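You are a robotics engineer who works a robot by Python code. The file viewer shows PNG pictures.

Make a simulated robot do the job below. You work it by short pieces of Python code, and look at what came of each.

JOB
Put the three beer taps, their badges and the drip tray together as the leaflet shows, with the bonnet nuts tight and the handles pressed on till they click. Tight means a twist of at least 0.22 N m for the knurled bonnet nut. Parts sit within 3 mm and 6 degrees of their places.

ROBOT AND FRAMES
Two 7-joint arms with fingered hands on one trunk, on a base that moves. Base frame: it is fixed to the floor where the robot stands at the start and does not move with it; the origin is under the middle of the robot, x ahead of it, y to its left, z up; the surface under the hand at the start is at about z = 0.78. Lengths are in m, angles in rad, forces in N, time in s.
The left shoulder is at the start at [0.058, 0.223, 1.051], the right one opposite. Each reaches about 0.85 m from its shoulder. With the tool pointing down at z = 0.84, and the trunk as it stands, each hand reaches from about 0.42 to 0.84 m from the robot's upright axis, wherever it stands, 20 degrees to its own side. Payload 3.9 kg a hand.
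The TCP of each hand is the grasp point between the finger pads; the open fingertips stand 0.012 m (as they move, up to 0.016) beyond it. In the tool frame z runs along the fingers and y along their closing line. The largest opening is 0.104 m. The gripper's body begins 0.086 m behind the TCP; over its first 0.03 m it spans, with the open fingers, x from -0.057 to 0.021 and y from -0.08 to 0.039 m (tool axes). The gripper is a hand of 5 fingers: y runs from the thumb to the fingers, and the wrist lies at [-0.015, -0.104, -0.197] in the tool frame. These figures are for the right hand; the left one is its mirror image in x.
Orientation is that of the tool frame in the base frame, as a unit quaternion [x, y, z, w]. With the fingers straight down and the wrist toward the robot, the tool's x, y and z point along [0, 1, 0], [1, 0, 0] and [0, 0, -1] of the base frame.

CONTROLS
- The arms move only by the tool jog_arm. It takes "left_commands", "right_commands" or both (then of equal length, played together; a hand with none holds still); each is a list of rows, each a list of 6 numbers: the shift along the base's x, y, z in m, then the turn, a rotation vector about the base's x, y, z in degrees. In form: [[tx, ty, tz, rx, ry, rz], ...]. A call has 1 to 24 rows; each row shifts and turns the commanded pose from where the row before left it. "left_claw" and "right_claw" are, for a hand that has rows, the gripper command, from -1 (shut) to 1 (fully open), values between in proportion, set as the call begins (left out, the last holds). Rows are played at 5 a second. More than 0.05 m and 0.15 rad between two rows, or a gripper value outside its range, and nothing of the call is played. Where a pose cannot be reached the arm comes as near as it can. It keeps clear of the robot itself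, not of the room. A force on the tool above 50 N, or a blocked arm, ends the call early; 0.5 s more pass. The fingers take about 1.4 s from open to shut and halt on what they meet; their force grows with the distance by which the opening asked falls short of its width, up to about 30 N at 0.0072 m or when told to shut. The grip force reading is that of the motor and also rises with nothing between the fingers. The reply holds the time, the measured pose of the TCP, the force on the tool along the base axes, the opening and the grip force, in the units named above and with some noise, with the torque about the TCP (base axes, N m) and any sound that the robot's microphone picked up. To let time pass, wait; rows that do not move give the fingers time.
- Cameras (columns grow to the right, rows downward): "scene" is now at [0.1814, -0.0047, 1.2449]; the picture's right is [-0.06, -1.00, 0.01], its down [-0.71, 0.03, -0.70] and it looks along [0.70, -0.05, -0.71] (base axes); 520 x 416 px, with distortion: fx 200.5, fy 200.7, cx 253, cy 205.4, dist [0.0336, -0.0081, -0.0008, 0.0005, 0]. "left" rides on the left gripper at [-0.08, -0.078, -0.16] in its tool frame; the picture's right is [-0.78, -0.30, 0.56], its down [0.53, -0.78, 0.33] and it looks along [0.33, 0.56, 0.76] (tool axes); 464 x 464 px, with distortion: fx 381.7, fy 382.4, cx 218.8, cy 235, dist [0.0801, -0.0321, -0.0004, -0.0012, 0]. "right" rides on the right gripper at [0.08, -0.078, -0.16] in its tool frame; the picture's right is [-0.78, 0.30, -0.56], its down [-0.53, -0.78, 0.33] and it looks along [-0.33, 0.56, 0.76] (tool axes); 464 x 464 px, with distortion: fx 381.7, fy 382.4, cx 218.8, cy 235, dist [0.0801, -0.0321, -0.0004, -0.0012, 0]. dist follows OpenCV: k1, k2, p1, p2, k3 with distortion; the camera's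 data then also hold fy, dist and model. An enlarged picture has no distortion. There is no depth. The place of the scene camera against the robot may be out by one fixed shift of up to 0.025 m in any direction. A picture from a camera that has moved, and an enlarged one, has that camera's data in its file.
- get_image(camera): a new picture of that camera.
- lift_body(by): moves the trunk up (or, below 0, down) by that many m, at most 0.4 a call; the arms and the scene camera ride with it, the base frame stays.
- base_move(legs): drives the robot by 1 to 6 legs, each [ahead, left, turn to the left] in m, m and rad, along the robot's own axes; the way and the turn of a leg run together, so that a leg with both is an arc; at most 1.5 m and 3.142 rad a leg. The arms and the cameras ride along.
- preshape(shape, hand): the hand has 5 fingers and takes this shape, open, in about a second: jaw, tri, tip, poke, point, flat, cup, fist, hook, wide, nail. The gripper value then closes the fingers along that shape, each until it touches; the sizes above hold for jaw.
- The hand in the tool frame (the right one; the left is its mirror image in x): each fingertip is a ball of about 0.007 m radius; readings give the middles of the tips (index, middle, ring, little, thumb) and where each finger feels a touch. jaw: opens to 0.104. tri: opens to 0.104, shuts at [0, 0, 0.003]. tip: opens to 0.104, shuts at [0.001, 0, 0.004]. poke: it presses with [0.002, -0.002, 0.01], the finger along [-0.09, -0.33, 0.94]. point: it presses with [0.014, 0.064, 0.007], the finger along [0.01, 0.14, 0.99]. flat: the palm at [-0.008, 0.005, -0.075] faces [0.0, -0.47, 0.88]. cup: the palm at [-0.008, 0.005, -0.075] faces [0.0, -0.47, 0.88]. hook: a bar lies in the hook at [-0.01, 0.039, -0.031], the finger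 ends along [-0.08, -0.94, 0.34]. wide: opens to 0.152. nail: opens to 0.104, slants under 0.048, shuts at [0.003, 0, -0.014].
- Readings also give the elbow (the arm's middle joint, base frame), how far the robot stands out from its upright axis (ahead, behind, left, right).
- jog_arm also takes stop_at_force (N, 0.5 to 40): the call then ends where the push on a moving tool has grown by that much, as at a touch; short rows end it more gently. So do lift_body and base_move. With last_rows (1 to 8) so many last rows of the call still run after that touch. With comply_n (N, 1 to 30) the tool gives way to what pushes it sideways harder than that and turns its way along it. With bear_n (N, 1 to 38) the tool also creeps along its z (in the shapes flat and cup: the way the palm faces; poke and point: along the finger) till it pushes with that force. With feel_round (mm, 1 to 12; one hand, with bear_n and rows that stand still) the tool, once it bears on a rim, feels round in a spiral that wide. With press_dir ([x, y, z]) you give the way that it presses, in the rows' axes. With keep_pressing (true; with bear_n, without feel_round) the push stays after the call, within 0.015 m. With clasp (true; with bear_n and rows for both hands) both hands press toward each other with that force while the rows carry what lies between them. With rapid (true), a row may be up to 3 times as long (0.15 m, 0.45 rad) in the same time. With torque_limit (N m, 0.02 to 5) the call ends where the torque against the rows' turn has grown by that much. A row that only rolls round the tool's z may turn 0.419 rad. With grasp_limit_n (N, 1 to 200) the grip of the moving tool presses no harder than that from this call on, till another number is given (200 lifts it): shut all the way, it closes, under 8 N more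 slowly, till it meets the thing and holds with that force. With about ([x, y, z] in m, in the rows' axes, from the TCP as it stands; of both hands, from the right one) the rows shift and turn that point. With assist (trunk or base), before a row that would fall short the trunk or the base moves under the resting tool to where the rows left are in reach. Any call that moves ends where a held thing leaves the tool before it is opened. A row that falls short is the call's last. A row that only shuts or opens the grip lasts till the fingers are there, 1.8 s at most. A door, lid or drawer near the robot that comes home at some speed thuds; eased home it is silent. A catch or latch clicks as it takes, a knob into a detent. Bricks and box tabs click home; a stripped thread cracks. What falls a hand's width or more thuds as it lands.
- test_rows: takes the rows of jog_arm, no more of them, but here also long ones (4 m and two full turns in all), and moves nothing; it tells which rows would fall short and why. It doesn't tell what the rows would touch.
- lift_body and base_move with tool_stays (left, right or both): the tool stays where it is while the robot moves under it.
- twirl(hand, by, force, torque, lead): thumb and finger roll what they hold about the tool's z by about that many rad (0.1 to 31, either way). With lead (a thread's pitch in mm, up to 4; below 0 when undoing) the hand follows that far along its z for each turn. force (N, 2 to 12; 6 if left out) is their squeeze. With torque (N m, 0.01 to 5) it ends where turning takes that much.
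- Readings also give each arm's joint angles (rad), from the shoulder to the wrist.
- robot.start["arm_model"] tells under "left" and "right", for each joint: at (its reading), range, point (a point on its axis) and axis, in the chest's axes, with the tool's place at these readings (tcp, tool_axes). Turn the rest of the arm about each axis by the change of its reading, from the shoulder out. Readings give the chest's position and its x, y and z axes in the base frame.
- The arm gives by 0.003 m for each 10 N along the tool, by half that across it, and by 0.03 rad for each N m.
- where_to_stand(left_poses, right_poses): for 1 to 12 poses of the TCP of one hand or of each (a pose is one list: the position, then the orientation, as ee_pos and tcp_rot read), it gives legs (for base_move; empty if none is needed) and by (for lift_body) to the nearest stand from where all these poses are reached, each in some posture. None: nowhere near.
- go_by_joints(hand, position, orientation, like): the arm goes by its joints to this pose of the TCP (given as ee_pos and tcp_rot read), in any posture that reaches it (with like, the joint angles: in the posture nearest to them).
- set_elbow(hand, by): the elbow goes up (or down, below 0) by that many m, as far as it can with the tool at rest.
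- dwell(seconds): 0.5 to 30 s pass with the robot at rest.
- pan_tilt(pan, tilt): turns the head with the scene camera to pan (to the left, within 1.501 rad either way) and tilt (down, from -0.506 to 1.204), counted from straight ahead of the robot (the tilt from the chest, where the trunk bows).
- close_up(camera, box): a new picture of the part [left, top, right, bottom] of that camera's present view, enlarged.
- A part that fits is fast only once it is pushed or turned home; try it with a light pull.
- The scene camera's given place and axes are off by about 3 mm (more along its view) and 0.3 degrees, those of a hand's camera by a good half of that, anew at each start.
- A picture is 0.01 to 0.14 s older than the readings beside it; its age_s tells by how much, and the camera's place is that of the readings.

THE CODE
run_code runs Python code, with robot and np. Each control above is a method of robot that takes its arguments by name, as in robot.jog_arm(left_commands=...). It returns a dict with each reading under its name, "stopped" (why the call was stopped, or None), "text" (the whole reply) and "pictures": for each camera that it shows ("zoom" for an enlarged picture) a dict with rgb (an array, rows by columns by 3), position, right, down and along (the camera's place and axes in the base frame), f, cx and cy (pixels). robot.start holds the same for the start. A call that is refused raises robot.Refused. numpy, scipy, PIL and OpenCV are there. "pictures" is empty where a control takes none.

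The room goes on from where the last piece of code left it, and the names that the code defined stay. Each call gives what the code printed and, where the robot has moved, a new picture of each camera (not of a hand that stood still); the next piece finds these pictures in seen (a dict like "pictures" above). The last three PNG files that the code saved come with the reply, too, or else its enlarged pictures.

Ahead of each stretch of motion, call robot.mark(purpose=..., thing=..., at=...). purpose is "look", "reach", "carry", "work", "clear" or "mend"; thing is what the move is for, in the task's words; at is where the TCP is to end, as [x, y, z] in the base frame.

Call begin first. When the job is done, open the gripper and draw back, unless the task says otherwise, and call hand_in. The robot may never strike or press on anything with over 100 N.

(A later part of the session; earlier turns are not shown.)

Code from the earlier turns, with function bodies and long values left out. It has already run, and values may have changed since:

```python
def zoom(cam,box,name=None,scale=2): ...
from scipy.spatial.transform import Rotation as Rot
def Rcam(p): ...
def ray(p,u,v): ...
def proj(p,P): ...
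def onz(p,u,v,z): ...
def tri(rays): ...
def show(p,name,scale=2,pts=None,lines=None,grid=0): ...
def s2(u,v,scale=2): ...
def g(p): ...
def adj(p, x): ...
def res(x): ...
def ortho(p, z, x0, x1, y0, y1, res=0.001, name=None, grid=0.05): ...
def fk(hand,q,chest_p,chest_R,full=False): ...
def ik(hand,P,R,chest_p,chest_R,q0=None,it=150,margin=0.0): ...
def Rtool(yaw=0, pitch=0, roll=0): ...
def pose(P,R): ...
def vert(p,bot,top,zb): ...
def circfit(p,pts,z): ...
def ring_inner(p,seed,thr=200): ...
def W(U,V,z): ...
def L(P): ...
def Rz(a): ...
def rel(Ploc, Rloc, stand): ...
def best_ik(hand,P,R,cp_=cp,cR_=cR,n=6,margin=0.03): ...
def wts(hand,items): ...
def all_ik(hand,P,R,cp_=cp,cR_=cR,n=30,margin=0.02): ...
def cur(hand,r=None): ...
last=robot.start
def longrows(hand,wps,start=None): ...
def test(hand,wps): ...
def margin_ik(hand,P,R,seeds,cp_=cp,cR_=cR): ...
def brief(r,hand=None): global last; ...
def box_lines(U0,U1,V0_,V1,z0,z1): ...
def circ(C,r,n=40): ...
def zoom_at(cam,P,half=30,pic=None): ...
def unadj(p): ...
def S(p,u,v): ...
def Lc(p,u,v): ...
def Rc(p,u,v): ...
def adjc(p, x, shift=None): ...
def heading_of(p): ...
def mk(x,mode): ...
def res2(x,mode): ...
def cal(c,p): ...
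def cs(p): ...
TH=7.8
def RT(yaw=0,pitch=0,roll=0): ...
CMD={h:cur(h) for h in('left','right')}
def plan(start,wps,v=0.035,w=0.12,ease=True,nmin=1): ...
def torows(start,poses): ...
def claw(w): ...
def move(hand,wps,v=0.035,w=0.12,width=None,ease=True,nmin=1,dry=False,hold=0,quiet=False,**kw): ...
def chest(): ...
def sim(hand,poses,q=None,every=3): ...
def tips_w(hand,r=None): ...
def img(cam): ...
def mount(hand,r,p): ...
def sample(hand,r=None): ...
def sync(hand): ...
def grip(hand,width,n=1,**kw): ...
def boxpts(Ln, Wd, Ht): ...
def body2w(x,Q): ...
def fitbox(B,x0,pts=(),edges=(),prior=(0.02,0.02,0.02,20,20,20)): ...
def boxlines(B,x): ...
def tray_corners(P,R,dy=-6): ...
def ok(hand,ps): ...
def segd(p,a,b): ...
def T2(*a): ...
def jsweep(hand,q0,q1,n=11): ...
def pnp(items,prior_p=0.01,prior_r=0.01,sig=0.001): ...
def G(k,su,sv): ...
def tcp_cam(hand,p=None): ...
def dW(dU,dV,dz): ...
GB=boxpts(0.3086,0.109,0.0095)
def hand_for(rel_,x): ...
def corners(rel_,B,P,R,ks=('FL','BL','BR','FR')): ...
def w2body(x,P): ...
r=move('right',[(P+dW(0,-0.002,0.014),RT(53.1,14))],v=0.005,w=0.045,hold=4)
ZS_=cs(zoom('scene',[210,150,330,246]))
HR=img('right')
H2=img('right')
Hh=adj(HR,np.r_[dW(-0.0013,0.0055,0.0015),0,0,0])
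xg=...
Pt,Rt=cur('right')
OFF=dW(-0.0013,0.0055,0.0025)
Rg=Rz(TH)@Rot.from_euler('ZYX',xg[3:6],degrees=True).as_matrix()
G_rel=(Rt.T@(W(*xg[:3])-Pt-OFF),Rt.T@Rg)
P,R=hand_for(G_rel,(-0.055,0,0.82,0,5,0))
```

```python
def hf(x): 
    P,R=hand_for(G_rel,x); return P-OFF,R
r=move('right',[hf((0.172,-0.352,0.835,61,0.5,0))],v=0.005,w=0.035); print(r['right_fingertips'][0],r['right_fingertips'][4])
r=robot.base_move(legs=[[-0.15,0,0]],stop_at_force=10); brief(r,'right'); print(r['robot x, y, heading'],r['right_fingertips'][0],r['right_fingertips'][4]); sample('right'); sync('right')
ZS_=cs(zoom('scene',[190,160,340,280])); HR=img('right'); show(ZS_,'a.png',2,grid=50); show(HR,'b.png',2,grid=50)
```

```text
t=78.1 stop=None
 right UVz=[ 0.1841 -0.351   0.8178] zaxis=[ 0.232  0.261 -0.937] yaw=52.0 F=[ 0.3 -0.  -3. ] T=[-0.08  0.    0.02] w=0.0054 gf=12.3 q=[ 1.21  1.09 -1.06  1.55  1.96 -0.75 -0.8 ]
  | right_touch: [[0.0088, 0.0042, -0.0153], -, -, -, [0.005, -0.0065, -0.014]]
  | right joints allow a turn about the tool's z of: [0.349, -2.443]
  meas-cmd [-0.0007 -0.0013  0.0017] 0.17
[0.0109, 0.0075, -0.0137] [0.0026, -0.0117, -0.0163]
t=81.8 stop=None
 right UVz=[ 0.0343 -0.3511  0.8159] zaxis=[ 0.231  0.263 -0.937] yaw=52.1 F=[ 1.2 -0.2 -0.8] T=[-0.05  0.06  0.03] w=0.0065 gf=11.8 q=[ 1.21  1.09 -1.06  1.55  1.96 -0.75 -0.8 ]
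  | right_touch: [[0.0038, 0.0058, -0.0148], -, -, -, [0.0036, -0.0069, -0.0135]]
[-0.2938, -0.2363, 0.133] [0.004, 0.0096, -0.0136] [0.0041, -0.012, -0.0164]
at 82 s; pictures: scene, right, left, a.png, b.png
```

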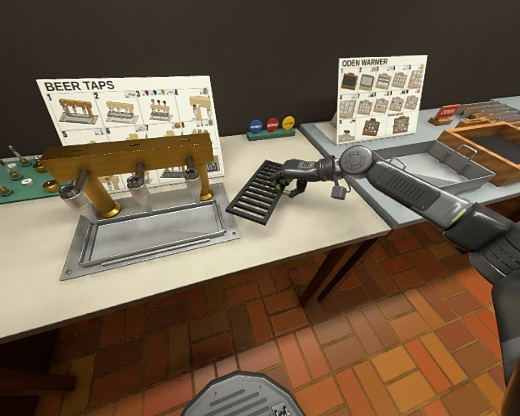

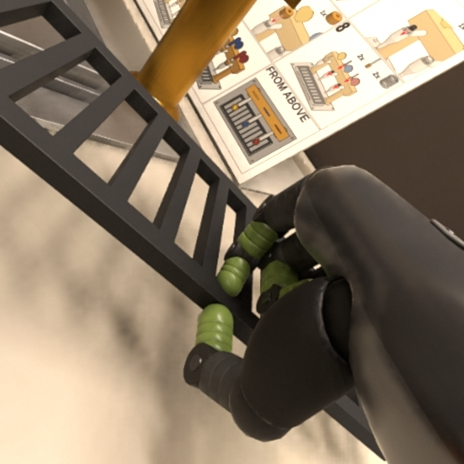

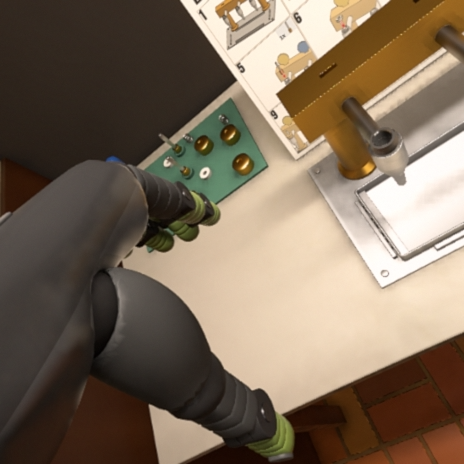

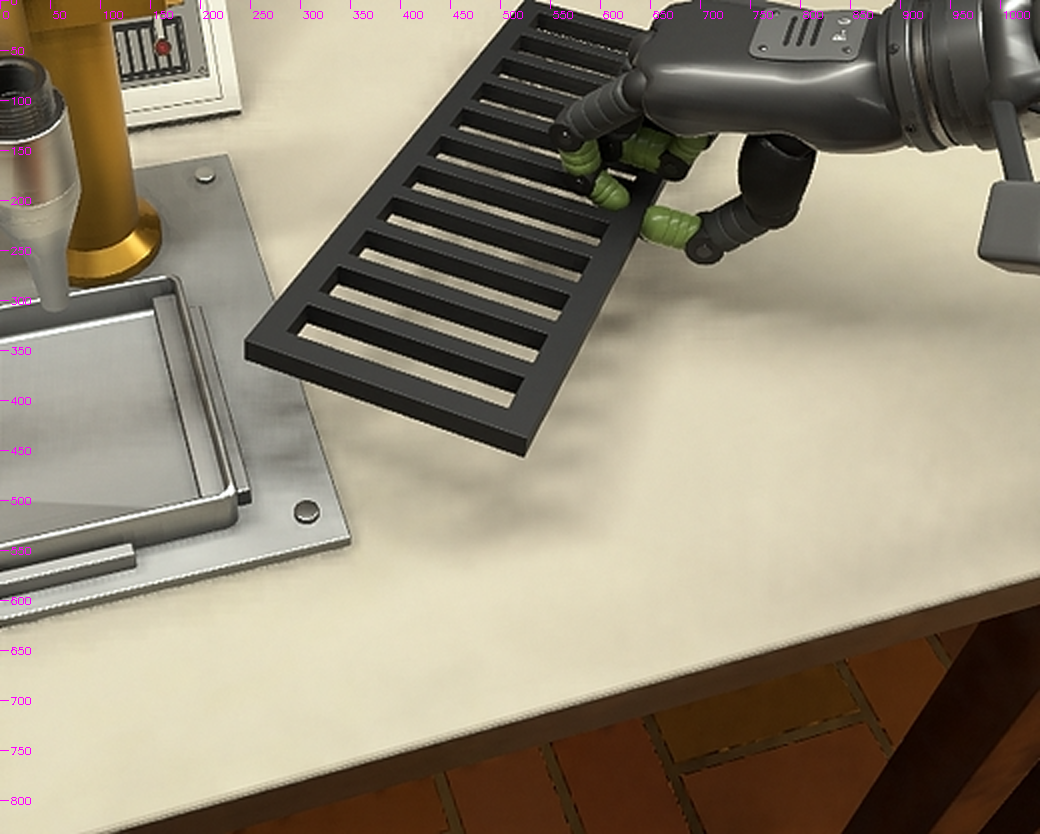

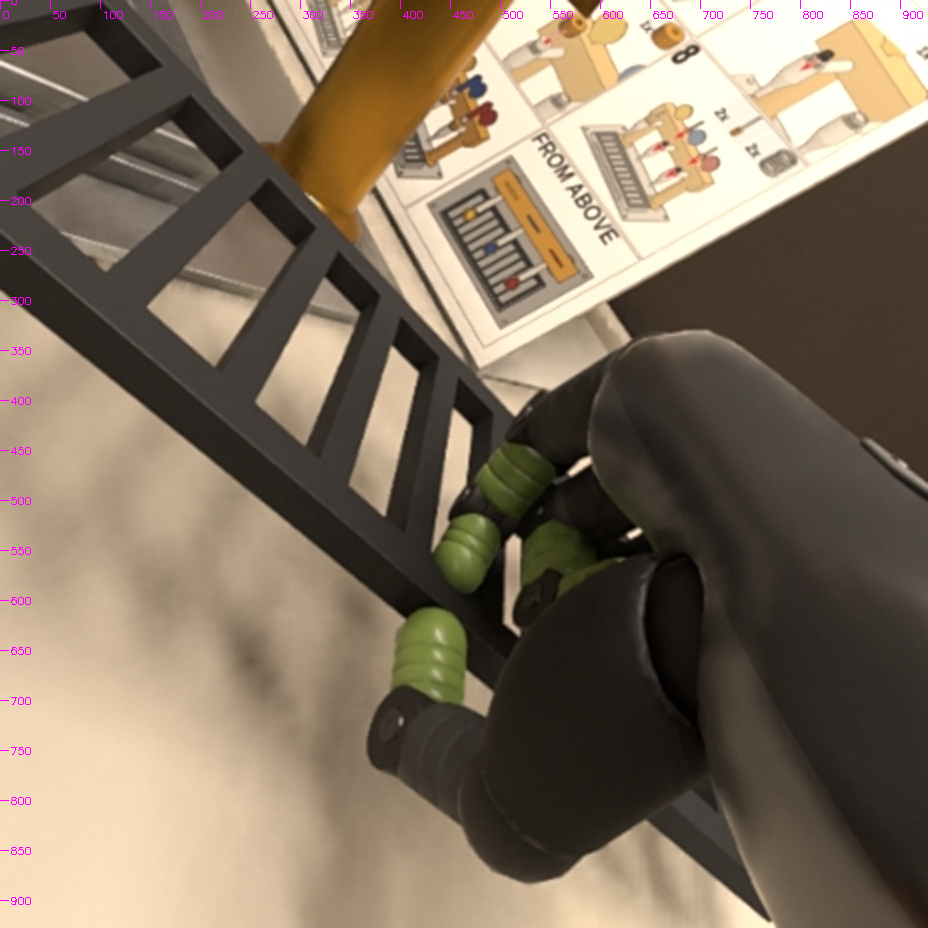

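```python
Hh=adj(HR,np.r_[dW(-0.0013,0.0055,0.0015),0,0,0])
xg=fitbox(GB,[0.03,-0.35,0.835,50,3,0],pts=[(ZS_,'FL',(526,440)),(ZS_,'FLb',(524,457)),(ZS_,'BL',(243,342)),(ZS_,'BLb',(245,359)),(ZS_,'n-5a',(511,408)),(ZS_,'f-5a',(287,332)),(ZS_,'f5b',(543,11)),(ZS_,'f0b',(416,168)),(ZS_,'n-1b',(610,222)),
(Hh,'n-1a',(348,486)),(Hh,'n-1b',(403,532)),(Hh,'n-2a',(254,402)),(Hh,'n-2b',(319,458)),(Hh,'n-3a',(145,308)),(Hh,'n-3b',(219,371)),(Hh,'f-4a',(192,94)),(Hh,'f-3a',(269,177)),(Hh,'f-2a',(339,250)),(Hh,'f-1a',(401,316)),(Hh,'f0a',(458,376))],prior=(0.05,0.05,0.03,30,30,30))
for k in ['FLb','FRb','BLb','BRb']: print(k,L(body2w(xg,GB[k])))
Pt,Rt=cur('right'); Rg=Rz(TH)@Rot.from_euler('ZYX',xg[3:6],degrees=True).as_matrix()
G_rel=(Rt.T@(W(*xg[:3])-Pt-OFF),Rt.T@Rg); print(G_rel)
wp=[hf(x) for x in [(-0.03,-0.325,0.842,30,0,0),(-0.085,-0.23,0.843,6,0,0),(-0.078,-0.10,0.842,0,0,0),(-0.064,0.0008,0.838,0,1,0)]]
ps=plan(CMD['right'],wp,0.026,0.06); print(len(ps),ok('right',ps)); sim('right',ps)
print([round(min(segd(np.array([0.108,-0.131]),c[i][:2],c[i-1][:2]) for i in range(4)),3) for c in [corners(G_rel,GB,*p) for p in ps]])
```

```text
fit [ 0.022  -0.3521  0.8346 50.3078  1.6916  8.3565] rms 2.14
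FLb [-0.0963 -0.2534  0.8476]
FRb [ 0.1378 -0.4494  0.8028]
BLb [-0.0267 -0.1696  0.8444]
BRb [ 0.2073 -0.3656  0.7996]
(array([ 0.0043, -0.0055, -0.0195]), array([[-0.0241,  0.9859, -0.1653],
       [ 0.9256,  0.0845,  0.3689],
       [ 0.3777, -0.1441, -0.9146]]))
24 True
0 0.0001 [ 1.21  1.1  -1.07  1.58  1.92 -0.72 -0.75] tcp [ 0.031 -0.351  0.817] elb [-0.352 -0.59   0.966] wr [-0.067 -0.486  0.965]
3 0.0001 [ 1.24  1.21 -1.17  1.83  1.52 -0.53 -0.27] tcp [ 0.01  -0.343  0.822] elb [-0.378 -0.605  0.984] wr [-0.115 -0.455  0.969]
6 0.0001 [ 1.17  1.25 -1.14  2.06  0.85 -0.58  0.4 ] tcp [-0.013 -0.331  0.824] elb [-0.393 -0.611  0.983] wr [-0.162 -0.414  0.969]
9 0.0001 [ 1.07  1.19 -1.07  2.26  0.48 -0.89  0.81] tcp [-0.042 -0.304  0.825] elb [-0.384 -0.603  0.963] wr [-0.204 -0.359  0.969]
12 0.0001 [ 1.06  0.98 -1.1   2.38  0.27 -1.34  1.02] tcp [-0.067 -0.26   0.825] elb [-0.339 -0.566  0.922] wr [-0.236 -0.285  0.97 ]
15 0.0 [ 1.09  0.68 -1.17  2.34  0.13 -1.67  1.08] tcp [-0.071 -0.2    0.825] elb [-0.28  -0.496  0.885] wr [-0.242 -0.207  0.97 ]
18 0.0 [ 1.15  0.35 -1.26  2.16  0.02 -1.87  1.12] tcp [-0.065 -0.116  0.824] elb [-0.234 -0.398  0.869] wr [-0.236 -0.112  0.969]
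21 0.0 [ 1.18  0.11 -1.3   1.93 -0.01 -1.88  1.14] tcp [-0.054 -0.039  0.822] elb [-0.217 -0.322  0.871] wr [-0.223 -0.035  0.968]
23 0.0 [ 1.19  0.03 -1.31  1.84 -0.01 -1.87  1.15] tcp [-0.05  -0.011  0.82 ] elb [-0.215 -0.295  0.874] wr [-0.219 -0.007  0.967]
[np.float64(0.119), np.float64(0.118), np.float64(0.116), np.float64(0.114), np.float64(0.113), np.float64(0.111), np.float64(0.109), np.float64(0.108), np.float64(0.106), np.float64(0.104), np.float64(0.103), np.float64(0.101), np.float64(0.098), np.float64(0.094), np.float64(0.09), np.float64(0.087), np.float64(0.083), np.float64(0.079), np.float64(0.076), np.float64(0.073), np.float64(0.069), np.float64(0.066), np.float64(0.063), np.float64(0.062)]
at 82 s; pictures: scene
```

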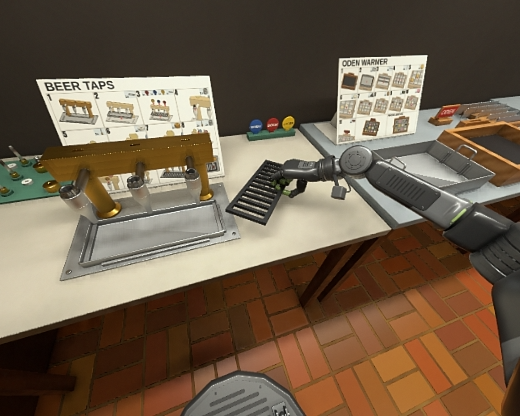

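```python
wp=[hf(x) for x in [(-0.025,-0.335,0.843,32,0,1),(-0.085,-0.275,0.844,10,0,0)]]
print(ok('right',plan(CMD['right'],wp,0.02,0.06)))
r=move('right',wp,v=0.02,w=0.06); print(r['right_fingertips'][0],r['right_fingertips'][4],L(r['right_elbow'])); sample('right')
ZS_=cs(zoom('scene',[170,160,350,304])); HR=img('right'); show(ZS_,'a.png',2,grid=50); show(HR,'b.png',2,grid=50)
```

```text
True
t=85.4 stop=None
 right UVz=[-0.0711 -0.2838  0.8267] zaxis=[ 0.396 -0.08  -0.915] yaw=15.2 F=[ 0.7  0.1 -2.3] T=[ 0.    0.01 -0.04] w=0.0065 gf=12.1 q=[ 1.06  1.08 -1.09  2.41  0.3  -1.26  1.03]
  | right_touch: [[0.0018, 0.0042, -0.0086], -, -, -, [0.0015, -0.0087, -0.0087]]
  | right joints allow a turn about the tool's z of: [0.698, -4.363]
  meas-cmd [-0.0008  0.001   0.0003] 0.2
[0.004, 0.0096, -0.0136] [0.0042, -0.0144, -0.0138] [-0.3626 -0.585   0.9422]
at 85 s; pictures: scene, right, a.png, b.png
```

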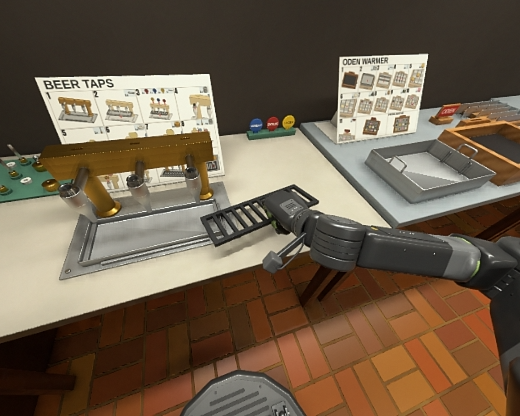

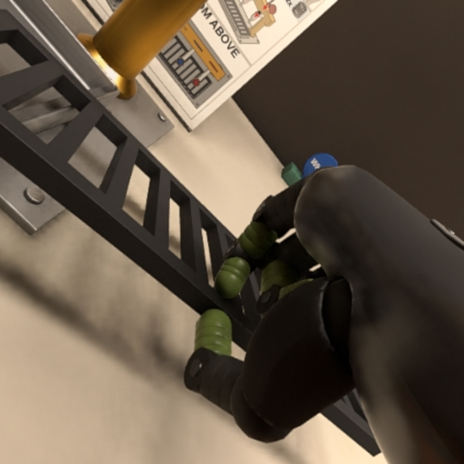

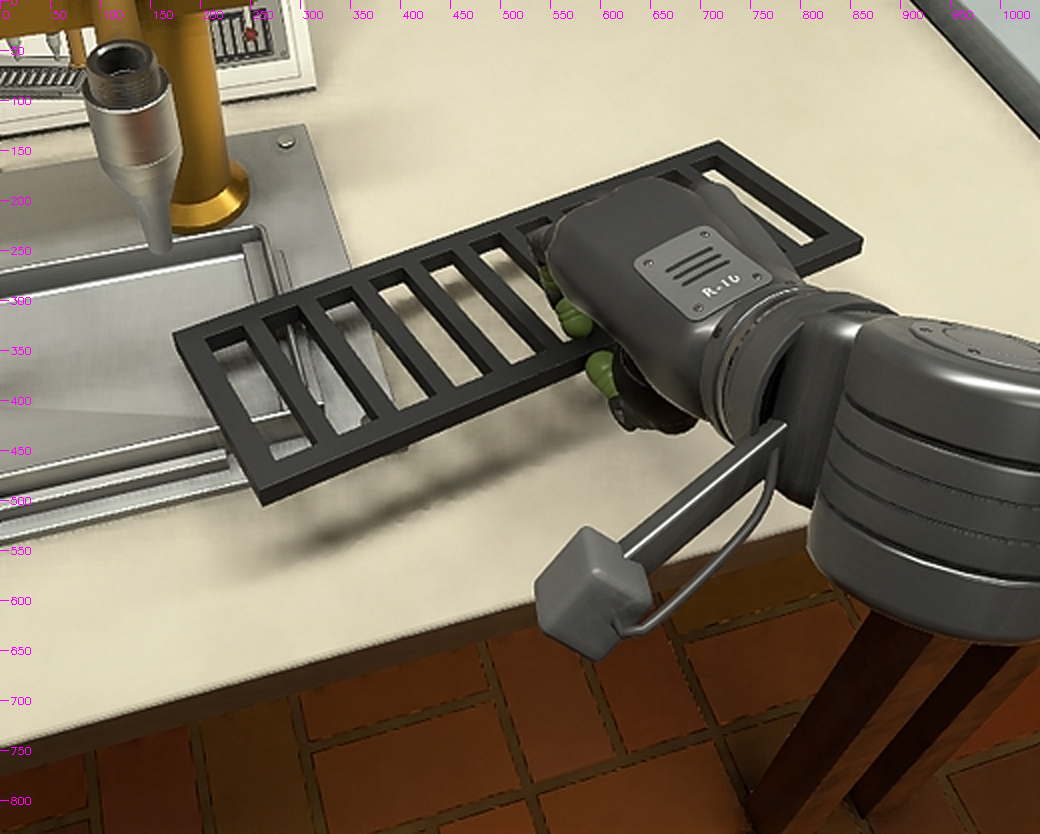

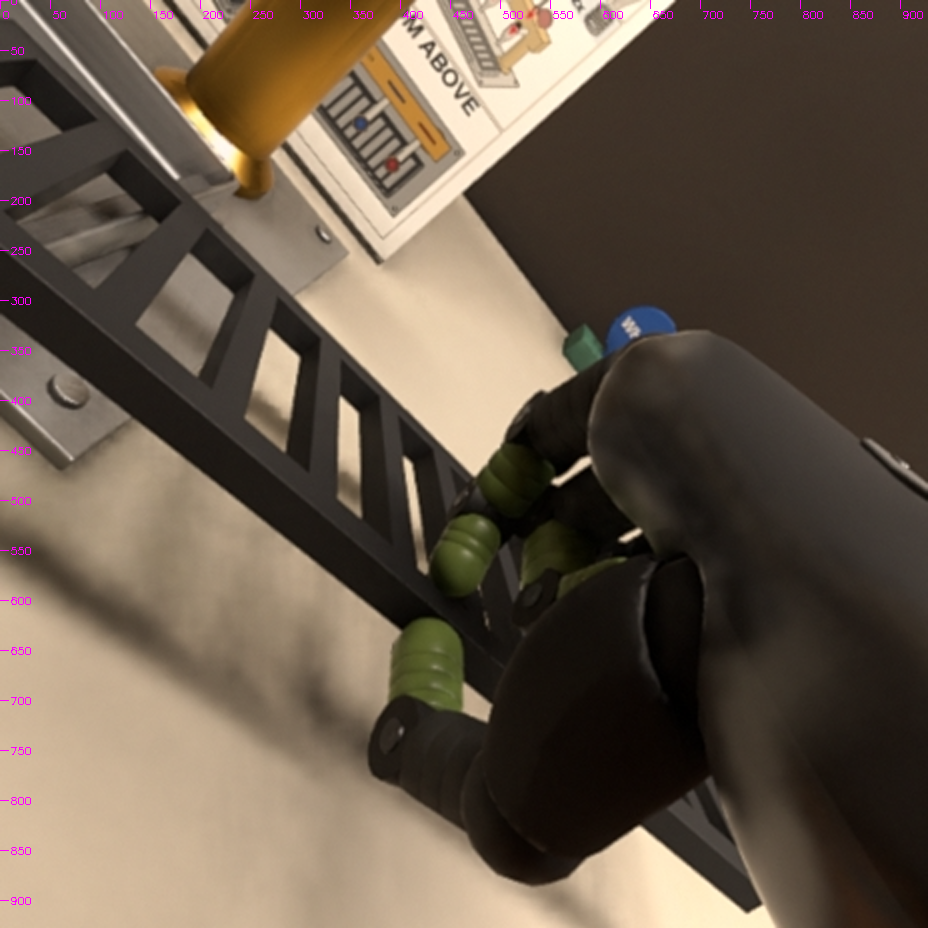

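```python
Hh=adj(HR,np.r_[dW(-0.0013,0.0045,0.0015),0,0,0])
xg=fitbox(GB,[-0.085,-0.275,0.84,10,10,0],pts=[(ZS_,'FL',(261,489)),(ZS_,'FLb',(265,507)),(ZS_,'BL',(172,333)),(ZS_,'BR',(717,139)),(ZS_,'FR',(863,237)),(ZS_,'FRb',(861,254)),(ZS_,'n-5a',(274,460)),(ZS_,'f-5a',(205,338)),(ZS_,'n5b',(828,236)),
(Hh,'n-1a',(336,498)),(Hh,'n-2a',(244,418)),(Hh,'n-2b',(309,473)),(Hh,'n-3a',(135,324)),(Hh,'n-3b',(212,388)),(Hh,'f-4a',(129,150)),(Hh,'f-3a',(207,227)),(Hh,'f-2a',(279,297)),(Hh,'f-1a',(341,360)),(Hh,'FRb',(748,913))],prior=(0.05,0.05,0.03,30,30,30))
for k in ['FLb','FRb','BLb','BRb']: print(k,L(body2w(xg,GB[k])))
Pt,Rt=cur('right'); Rg=Rz(TH)@Rot.from_euler('ZYX',xg[3:6],degrees=True).as_matrix()
G_rel=(Rt.T@(W(*xg[:3])-Pt-OFF),Rt.T@Rg); print(G_rel); print(last['right_torque'])
show(cs(zoom_at('scene',W(-0.075,-0.28,0.84),20)),'a.png',2); show(cal('right',zoom('right',[180,240,280,340])),'b.png',2); show(ZS_,'c.png',2,lines=boxlines(GB,xg))
```

```text
fit [-0.0833 -0.2773  0.8415 11.7247 12.0558  0.3421] rms 0.74
FLb [-0.1164 -0.1266  0.8331]
FRb [-0.0541 -0.4288  0.8313]
BLb [-0.012  -0.1049  0.8104]
BRb [ 0.0503 -0.4071  0.8086]
(array([ 0.001 , -0.005 , -0.0157]), array([[ 0.0419,  0.9848, -0.1688],
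       [ 0.8312,  0.0594,  0.5528],
       [ 0.5544, -0.1634, -0.8161]]))
[0.0, 0.01, -0.04]
at 85 s; pictures: a.png, b.png, c.png
```

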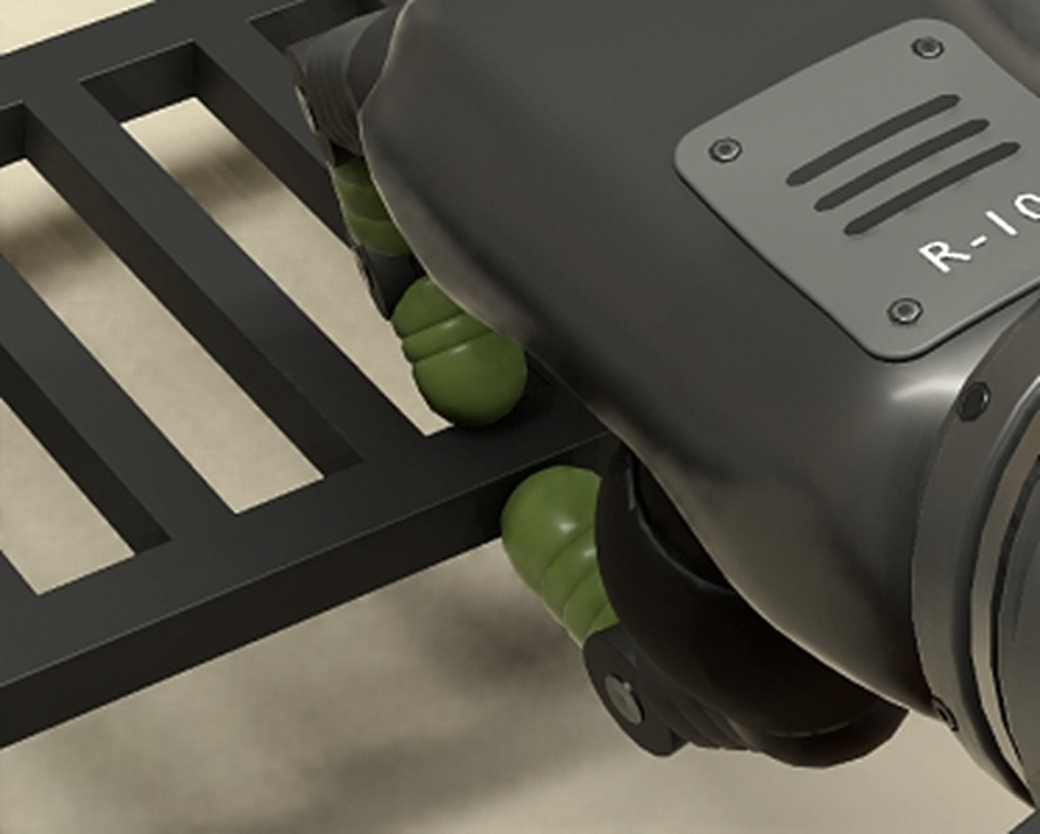

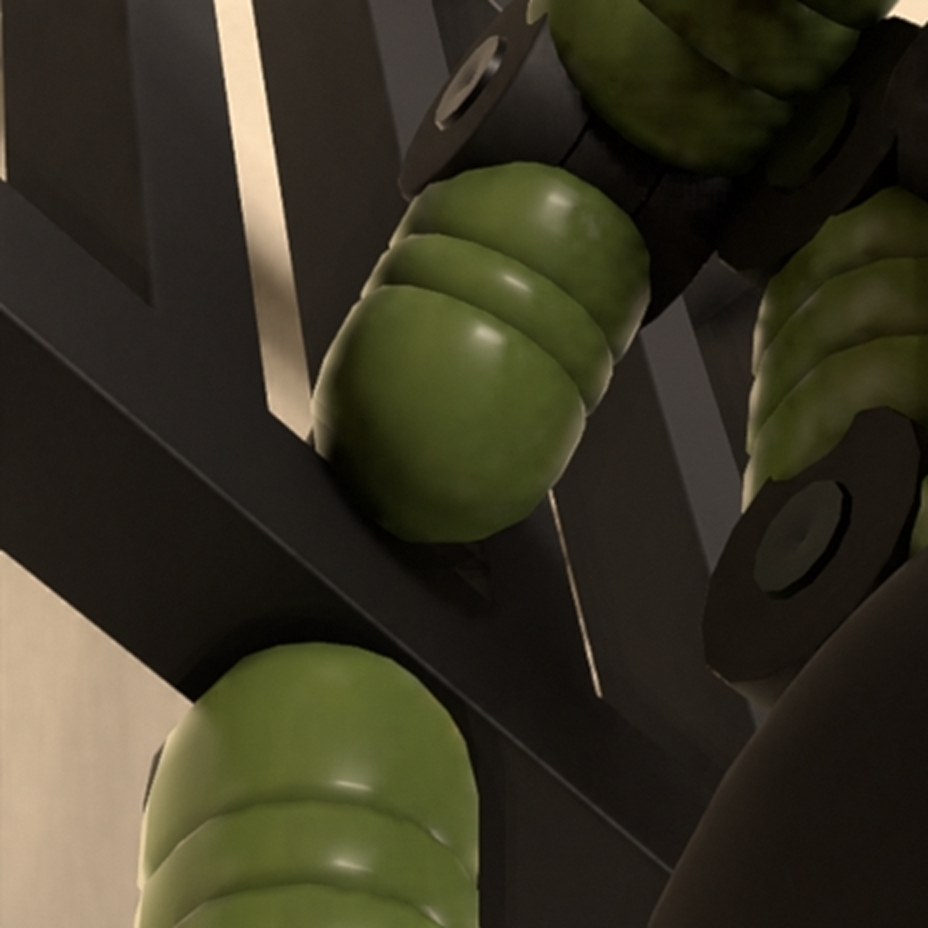

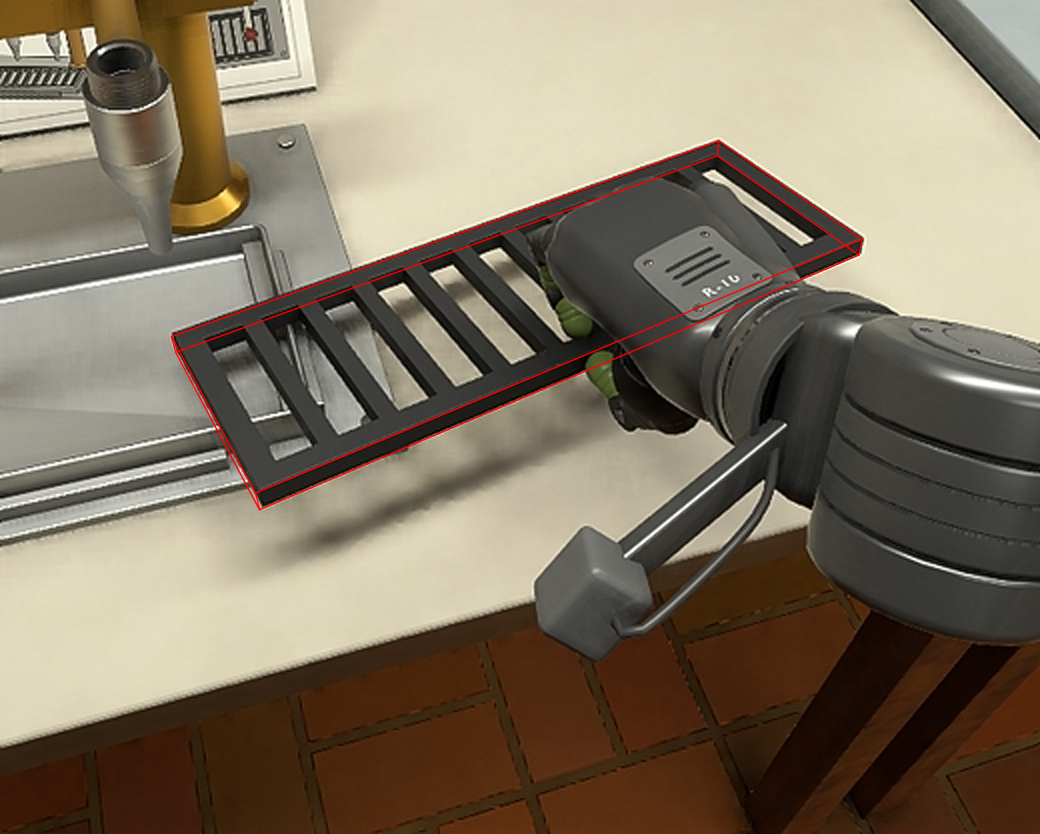

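```python
def Rbody(x): return Rz(TH)@Rot.from_euler('ZYX',x[3:6],degrees=True).as_matrix()
robot.mark(purpose='mend',thing='drip tray grate',at=list(W(-0.078,-0.276,0.795)))
Rh=Rbody([0,0,0,11.7,0.5,5.5])@Rtool(0,6,0)
pin=np.array([0.003,-0.002,-0.0086])
Ph=W(-0.078,-0.276,0.8035)-Rh@pin-OFF
print(L(Ph),ok('right',plan(CMD['right'],[(Ph,Rh)],0.005,0.05)))
r=move('right',[(Ph,Rh)],v=0.005,w=0.05,hold=2,stop_at_force=4); print(r['right_fingertips'][0],r['right_fingertips'][4],L(r['right_elbow'])); sample('right')
ZS_=cs(zoom('scene',[170,160,350,304])); HR=img('right'); show(ZS_,'a.png',2,grid=50); show(HR,'b.png',2,grid=50)
```

```text
[-0.0735 -0.2831  0.7924] True
t=88.0 stop=None
 right UVz=[-0.0741 -0.2816  0.7931] zaxis=[ 0.075  0.11  -0.991] yaw=11.3 F=[ 0.1  0.3 -0.9] T=[ 0.01 -0.08  0.02] w=0.0065 gf=12.2 q=[ 1.09  1.09 -1.04  2.22  0.78 -1.14  0.95]
  | left_mean force: [-0.12, 0.08, 0.02]
  | right_mean force: [0.03, 0.13, -0.69]
  | right_touch: [[0.0014, 0.0025, -0.012], -, -, -, [0.0019, -0.0091, -0.0114]]
  | right joints allow a turn about the tool's z of: [1.92, -3.84]
  meas-cmd [-0.0006  0.0015  0.0007] 0.24
[0.004, 0.008, -0.014] [0.002, -0.0139, -0.0143] [-0.3601 -0.5864  0.9523]
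at 88 s; pictures: scene, right, a.png, b.png
```

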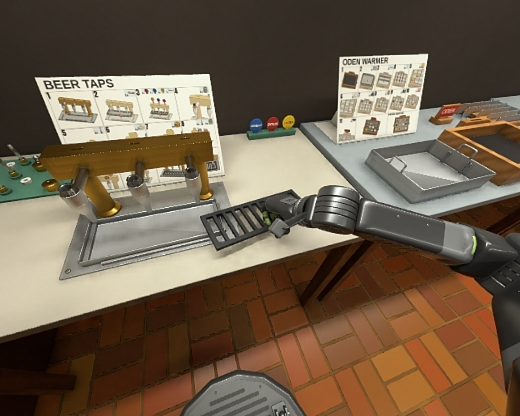

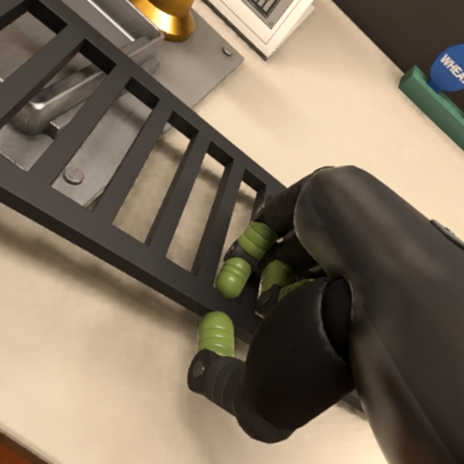

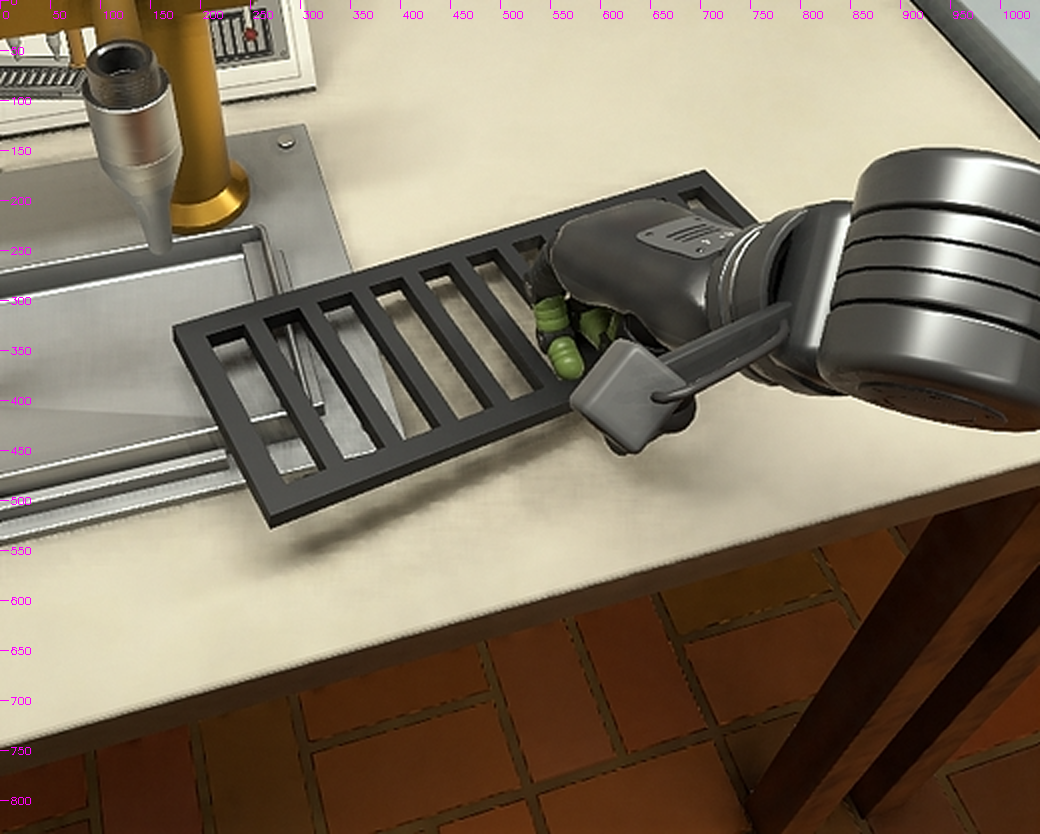

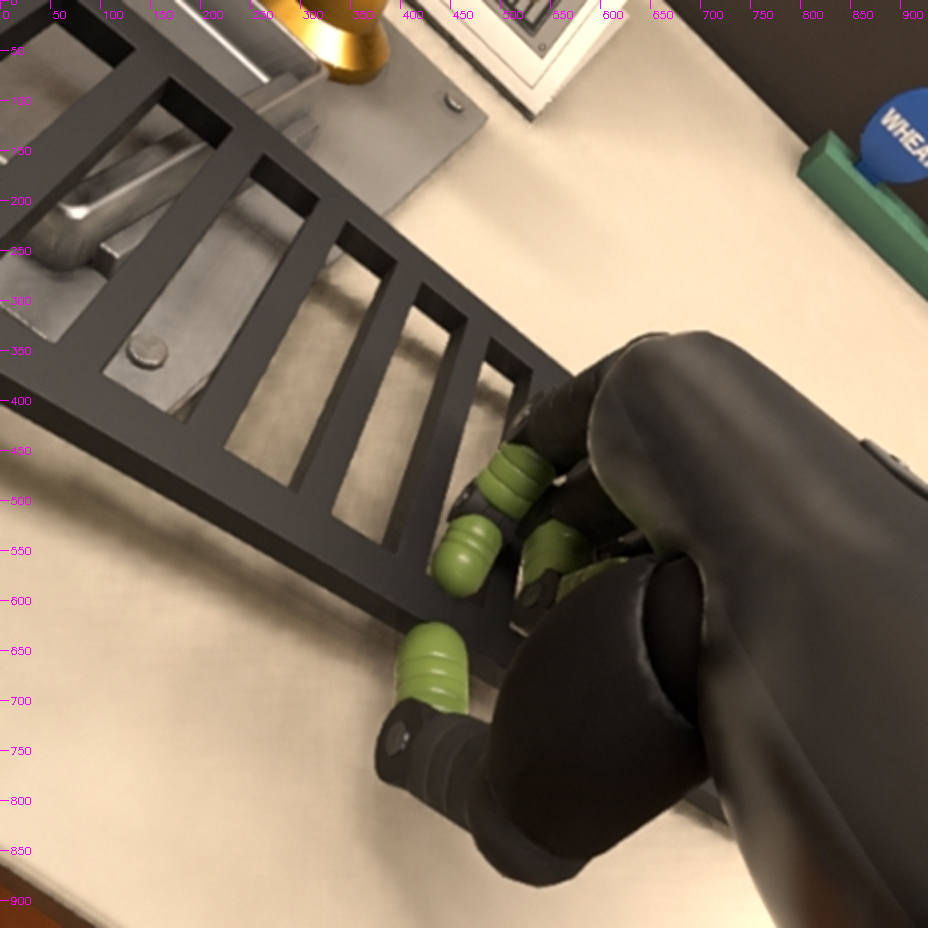

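```python
Hh=adj(HR,np.r_[dW(-0.0013,0.0045,0.0015),0,0,0])
xg=fitbox(GB,[-0.085,-0.275,0.81,10,0,5],pts=[(ZS_,'FL',(269,513)),(ZS_,'FLb',(272,529)),(ZS_,'BL',(172,325)),(ZS_,'BR',(704,169)),(ZS_,'n-5a',(283,484)),(ZS_,'f-5a',(206,333)),(ZS_,'n-1a',(507,401)),
(Hh,'n-1a',(331,514)),(Hh,'n-1b',(396,553)),(Hh,'n-2a',(223,450)),(Hh,'n-2b',(297,493)),(Hh,'n-3a',(102,373)),(Hh,'n-3b',(187,424)),(Hh,'f-4a',(168,76)),(Hh,'f-3a',(263,153)),(Hh,'f-2a',(346,220)),(Hh,'f-1a',(421,281)),(Hh,'f0a',(490,336))],prior=(0.05,0.05,0.03,30,30,30))
for k in ['FLb','FRb','BLb','BRb']: print(k,L(body2w(xg,GB[k])))
Pt,Rt=cur('right'); G_rel=(Rt.T@(W(*xg[:3])-Pt-OFF),Rt.T@Rbody(xg)); print(G_rel)
for t in tips_w('right')[[0,4]]: print(w2body(xg,t+OFF))
show(cal('right',zoom('right',[180,240,280,340])),'a.png',2)
```

```text
fit [-0.0857 -0.2781  0.8125 12.7846  1.0414  6.5904] rms 0.86
FLb [-0.1197 -0.1275  0.8208]
FRb [-0.0525 -0.4266  0.7853]
BLb [-0.0134 -0.1034  0.8188]
BRb [ 0.0538 -0.4025  0.7834]
(array([ 0.0018, -0.0088, -0.0177]), array([[ 0.0155,  0.9996, -0.0221],
       [ 0.9931, -0.0128,  0.1162],
       [ 0.1159, -0.0238, -0.993 ]]))
[ 0.0172  0.0019 -0.0018]
[-0.0047  0.0002 -0.004 ]
at 88 s; pictures: a.png
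```

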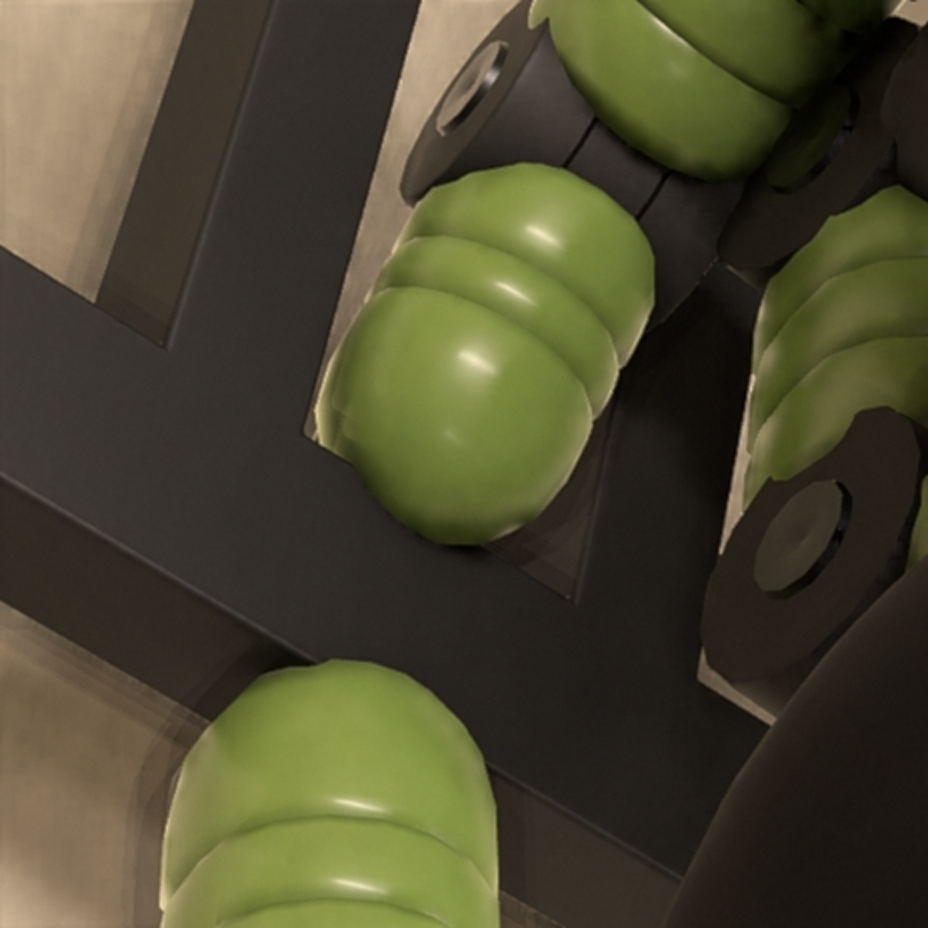

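```python
r=grip('right',0.016,n=2)
P,R=CMD['right']
r=move('right',[(P+[0,0,-0.0062],R)],v=0.003,stop_at_force=2.5)
Hz=cal('right',zoom('right',[180,240,280,340])); show(Hz,'a.png',2)
ZS_=cs(zoom('scene',[170,160,350,304])); show(ZS_,'b.png',2,lines=boxlines(GB,xg))
```

```text
t=89.6 stop=None
 right UVz=[-0.0732 -0.2811  0.7935] zaxis=[ 0.075  0.11  -0.991] yaw=11.3 F=[-0.4  0.3  0.5] T=[-0.01 -0.01 -0.03] w=0.0156 gf=0.1 q=[ 1.09  1.09 -1.04  2.22  0.78 -1.14  0.95]
  | left_mean force: [-0.18, -0.17, 0.03]
  | right_mean force: [-0.11, -0.11, -0.22]
  | right joints allow a turn about the tool's z of: [1.92, -3.84]
t=90.8 stop=None
 right UVz=[-0.0739 -0.2808  0.7861] zaxis=[ 0.077  0.108 -0.991] yaw=11.3 F=[ 0.4 -0.4  0.6] T=[-0.05 -0.01  0.01] w=0.0157 gf=0.1 q=[ 1.09  1.09 -1.06  2.22  0.76 -1.12  0.96]
  | right_touch: [[-0.0055, 0.032, -0.0202], -, -, -, -]
  | right joints allow a turn about the tool's z of: [1.92, -3.84]
  meas-cmd [-0.0004  0.0022 -0.0001] 0.33
at 91 s; pictures: scene, right, a.png, b.png
```

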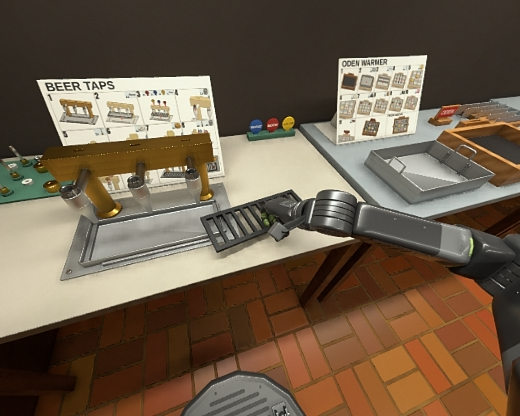

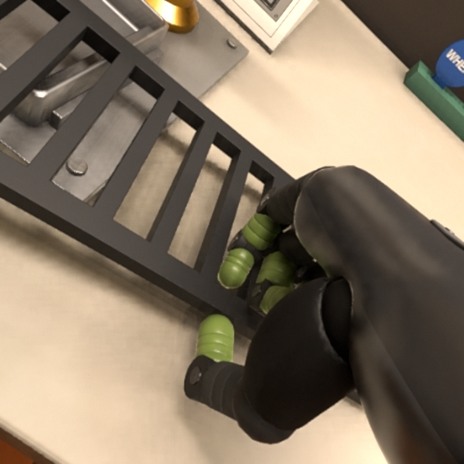

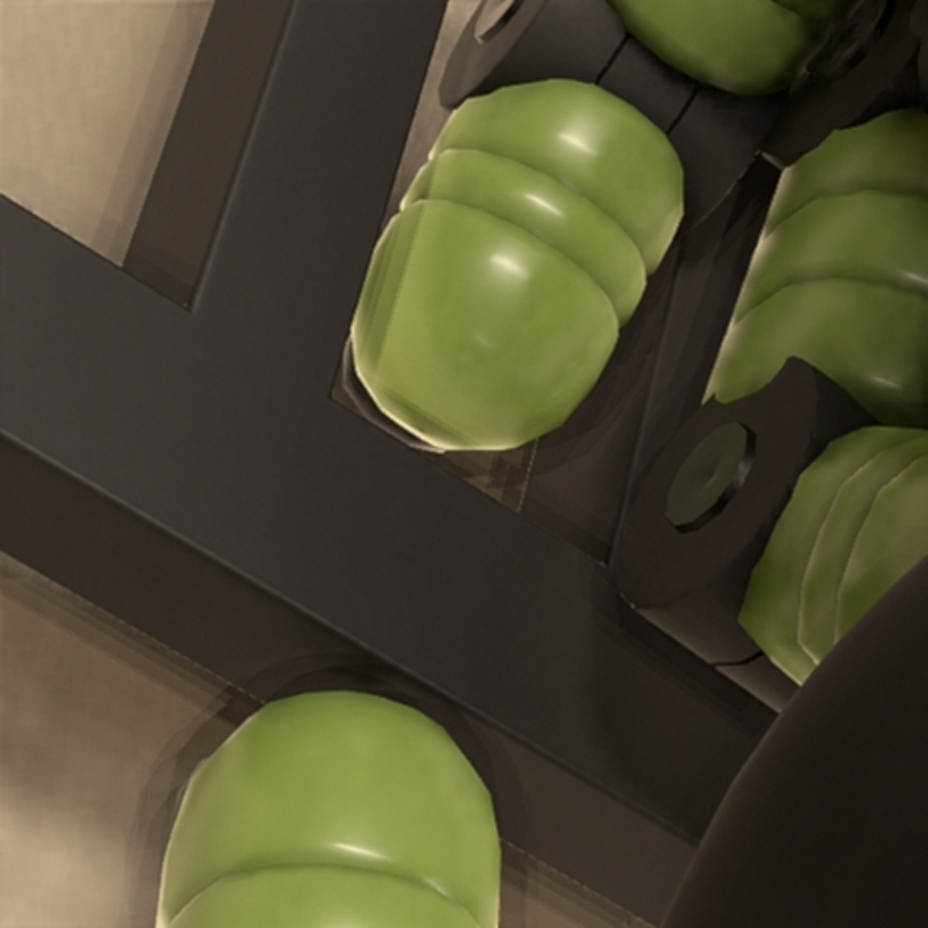

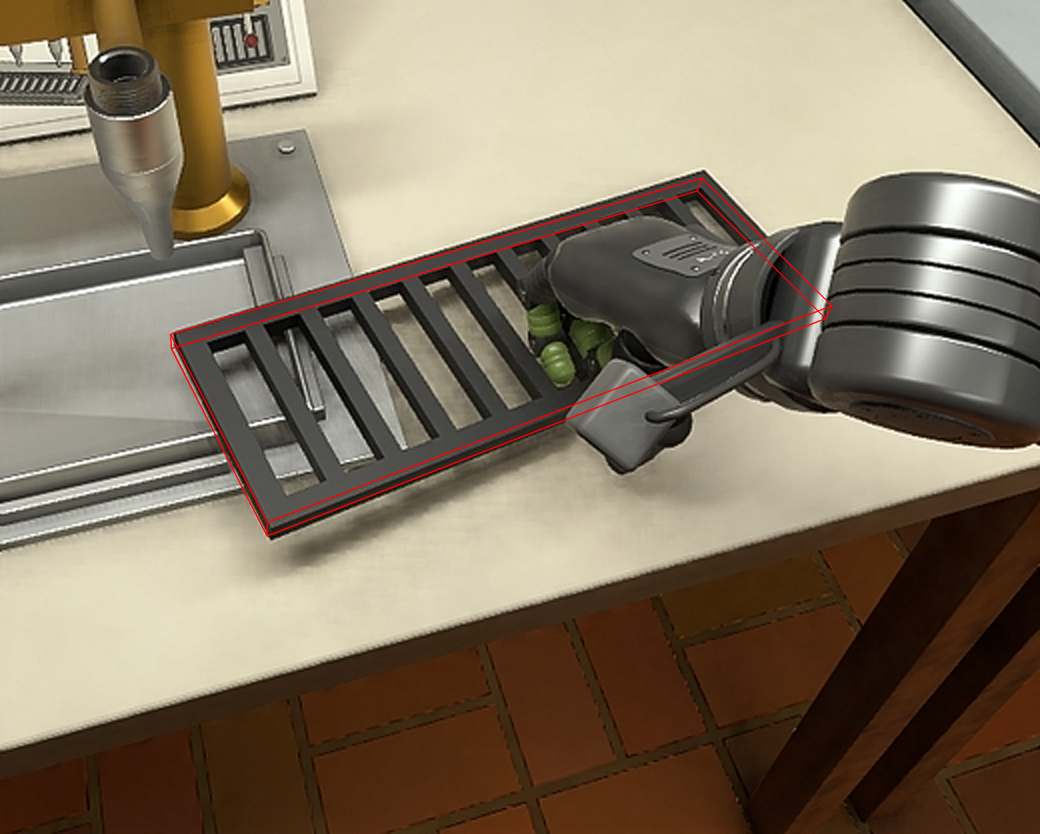

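```python
HR=img('right'); show(HR,'a.png',2,grid=50); show(ZS_,'b.png',2,grid=50); print(last['right_fingertips'])
```

```text
[[0.003, 0.0145, -0.0143], [-0.0084, -0.0044, -0.0473], [-0.0242, -0.0075, -0.0563], [-0.0358, -0.0077, -0.0625], [0.0025, -0.0155, -0.015]]
at 91 s; pictures: a.png, b.png
```

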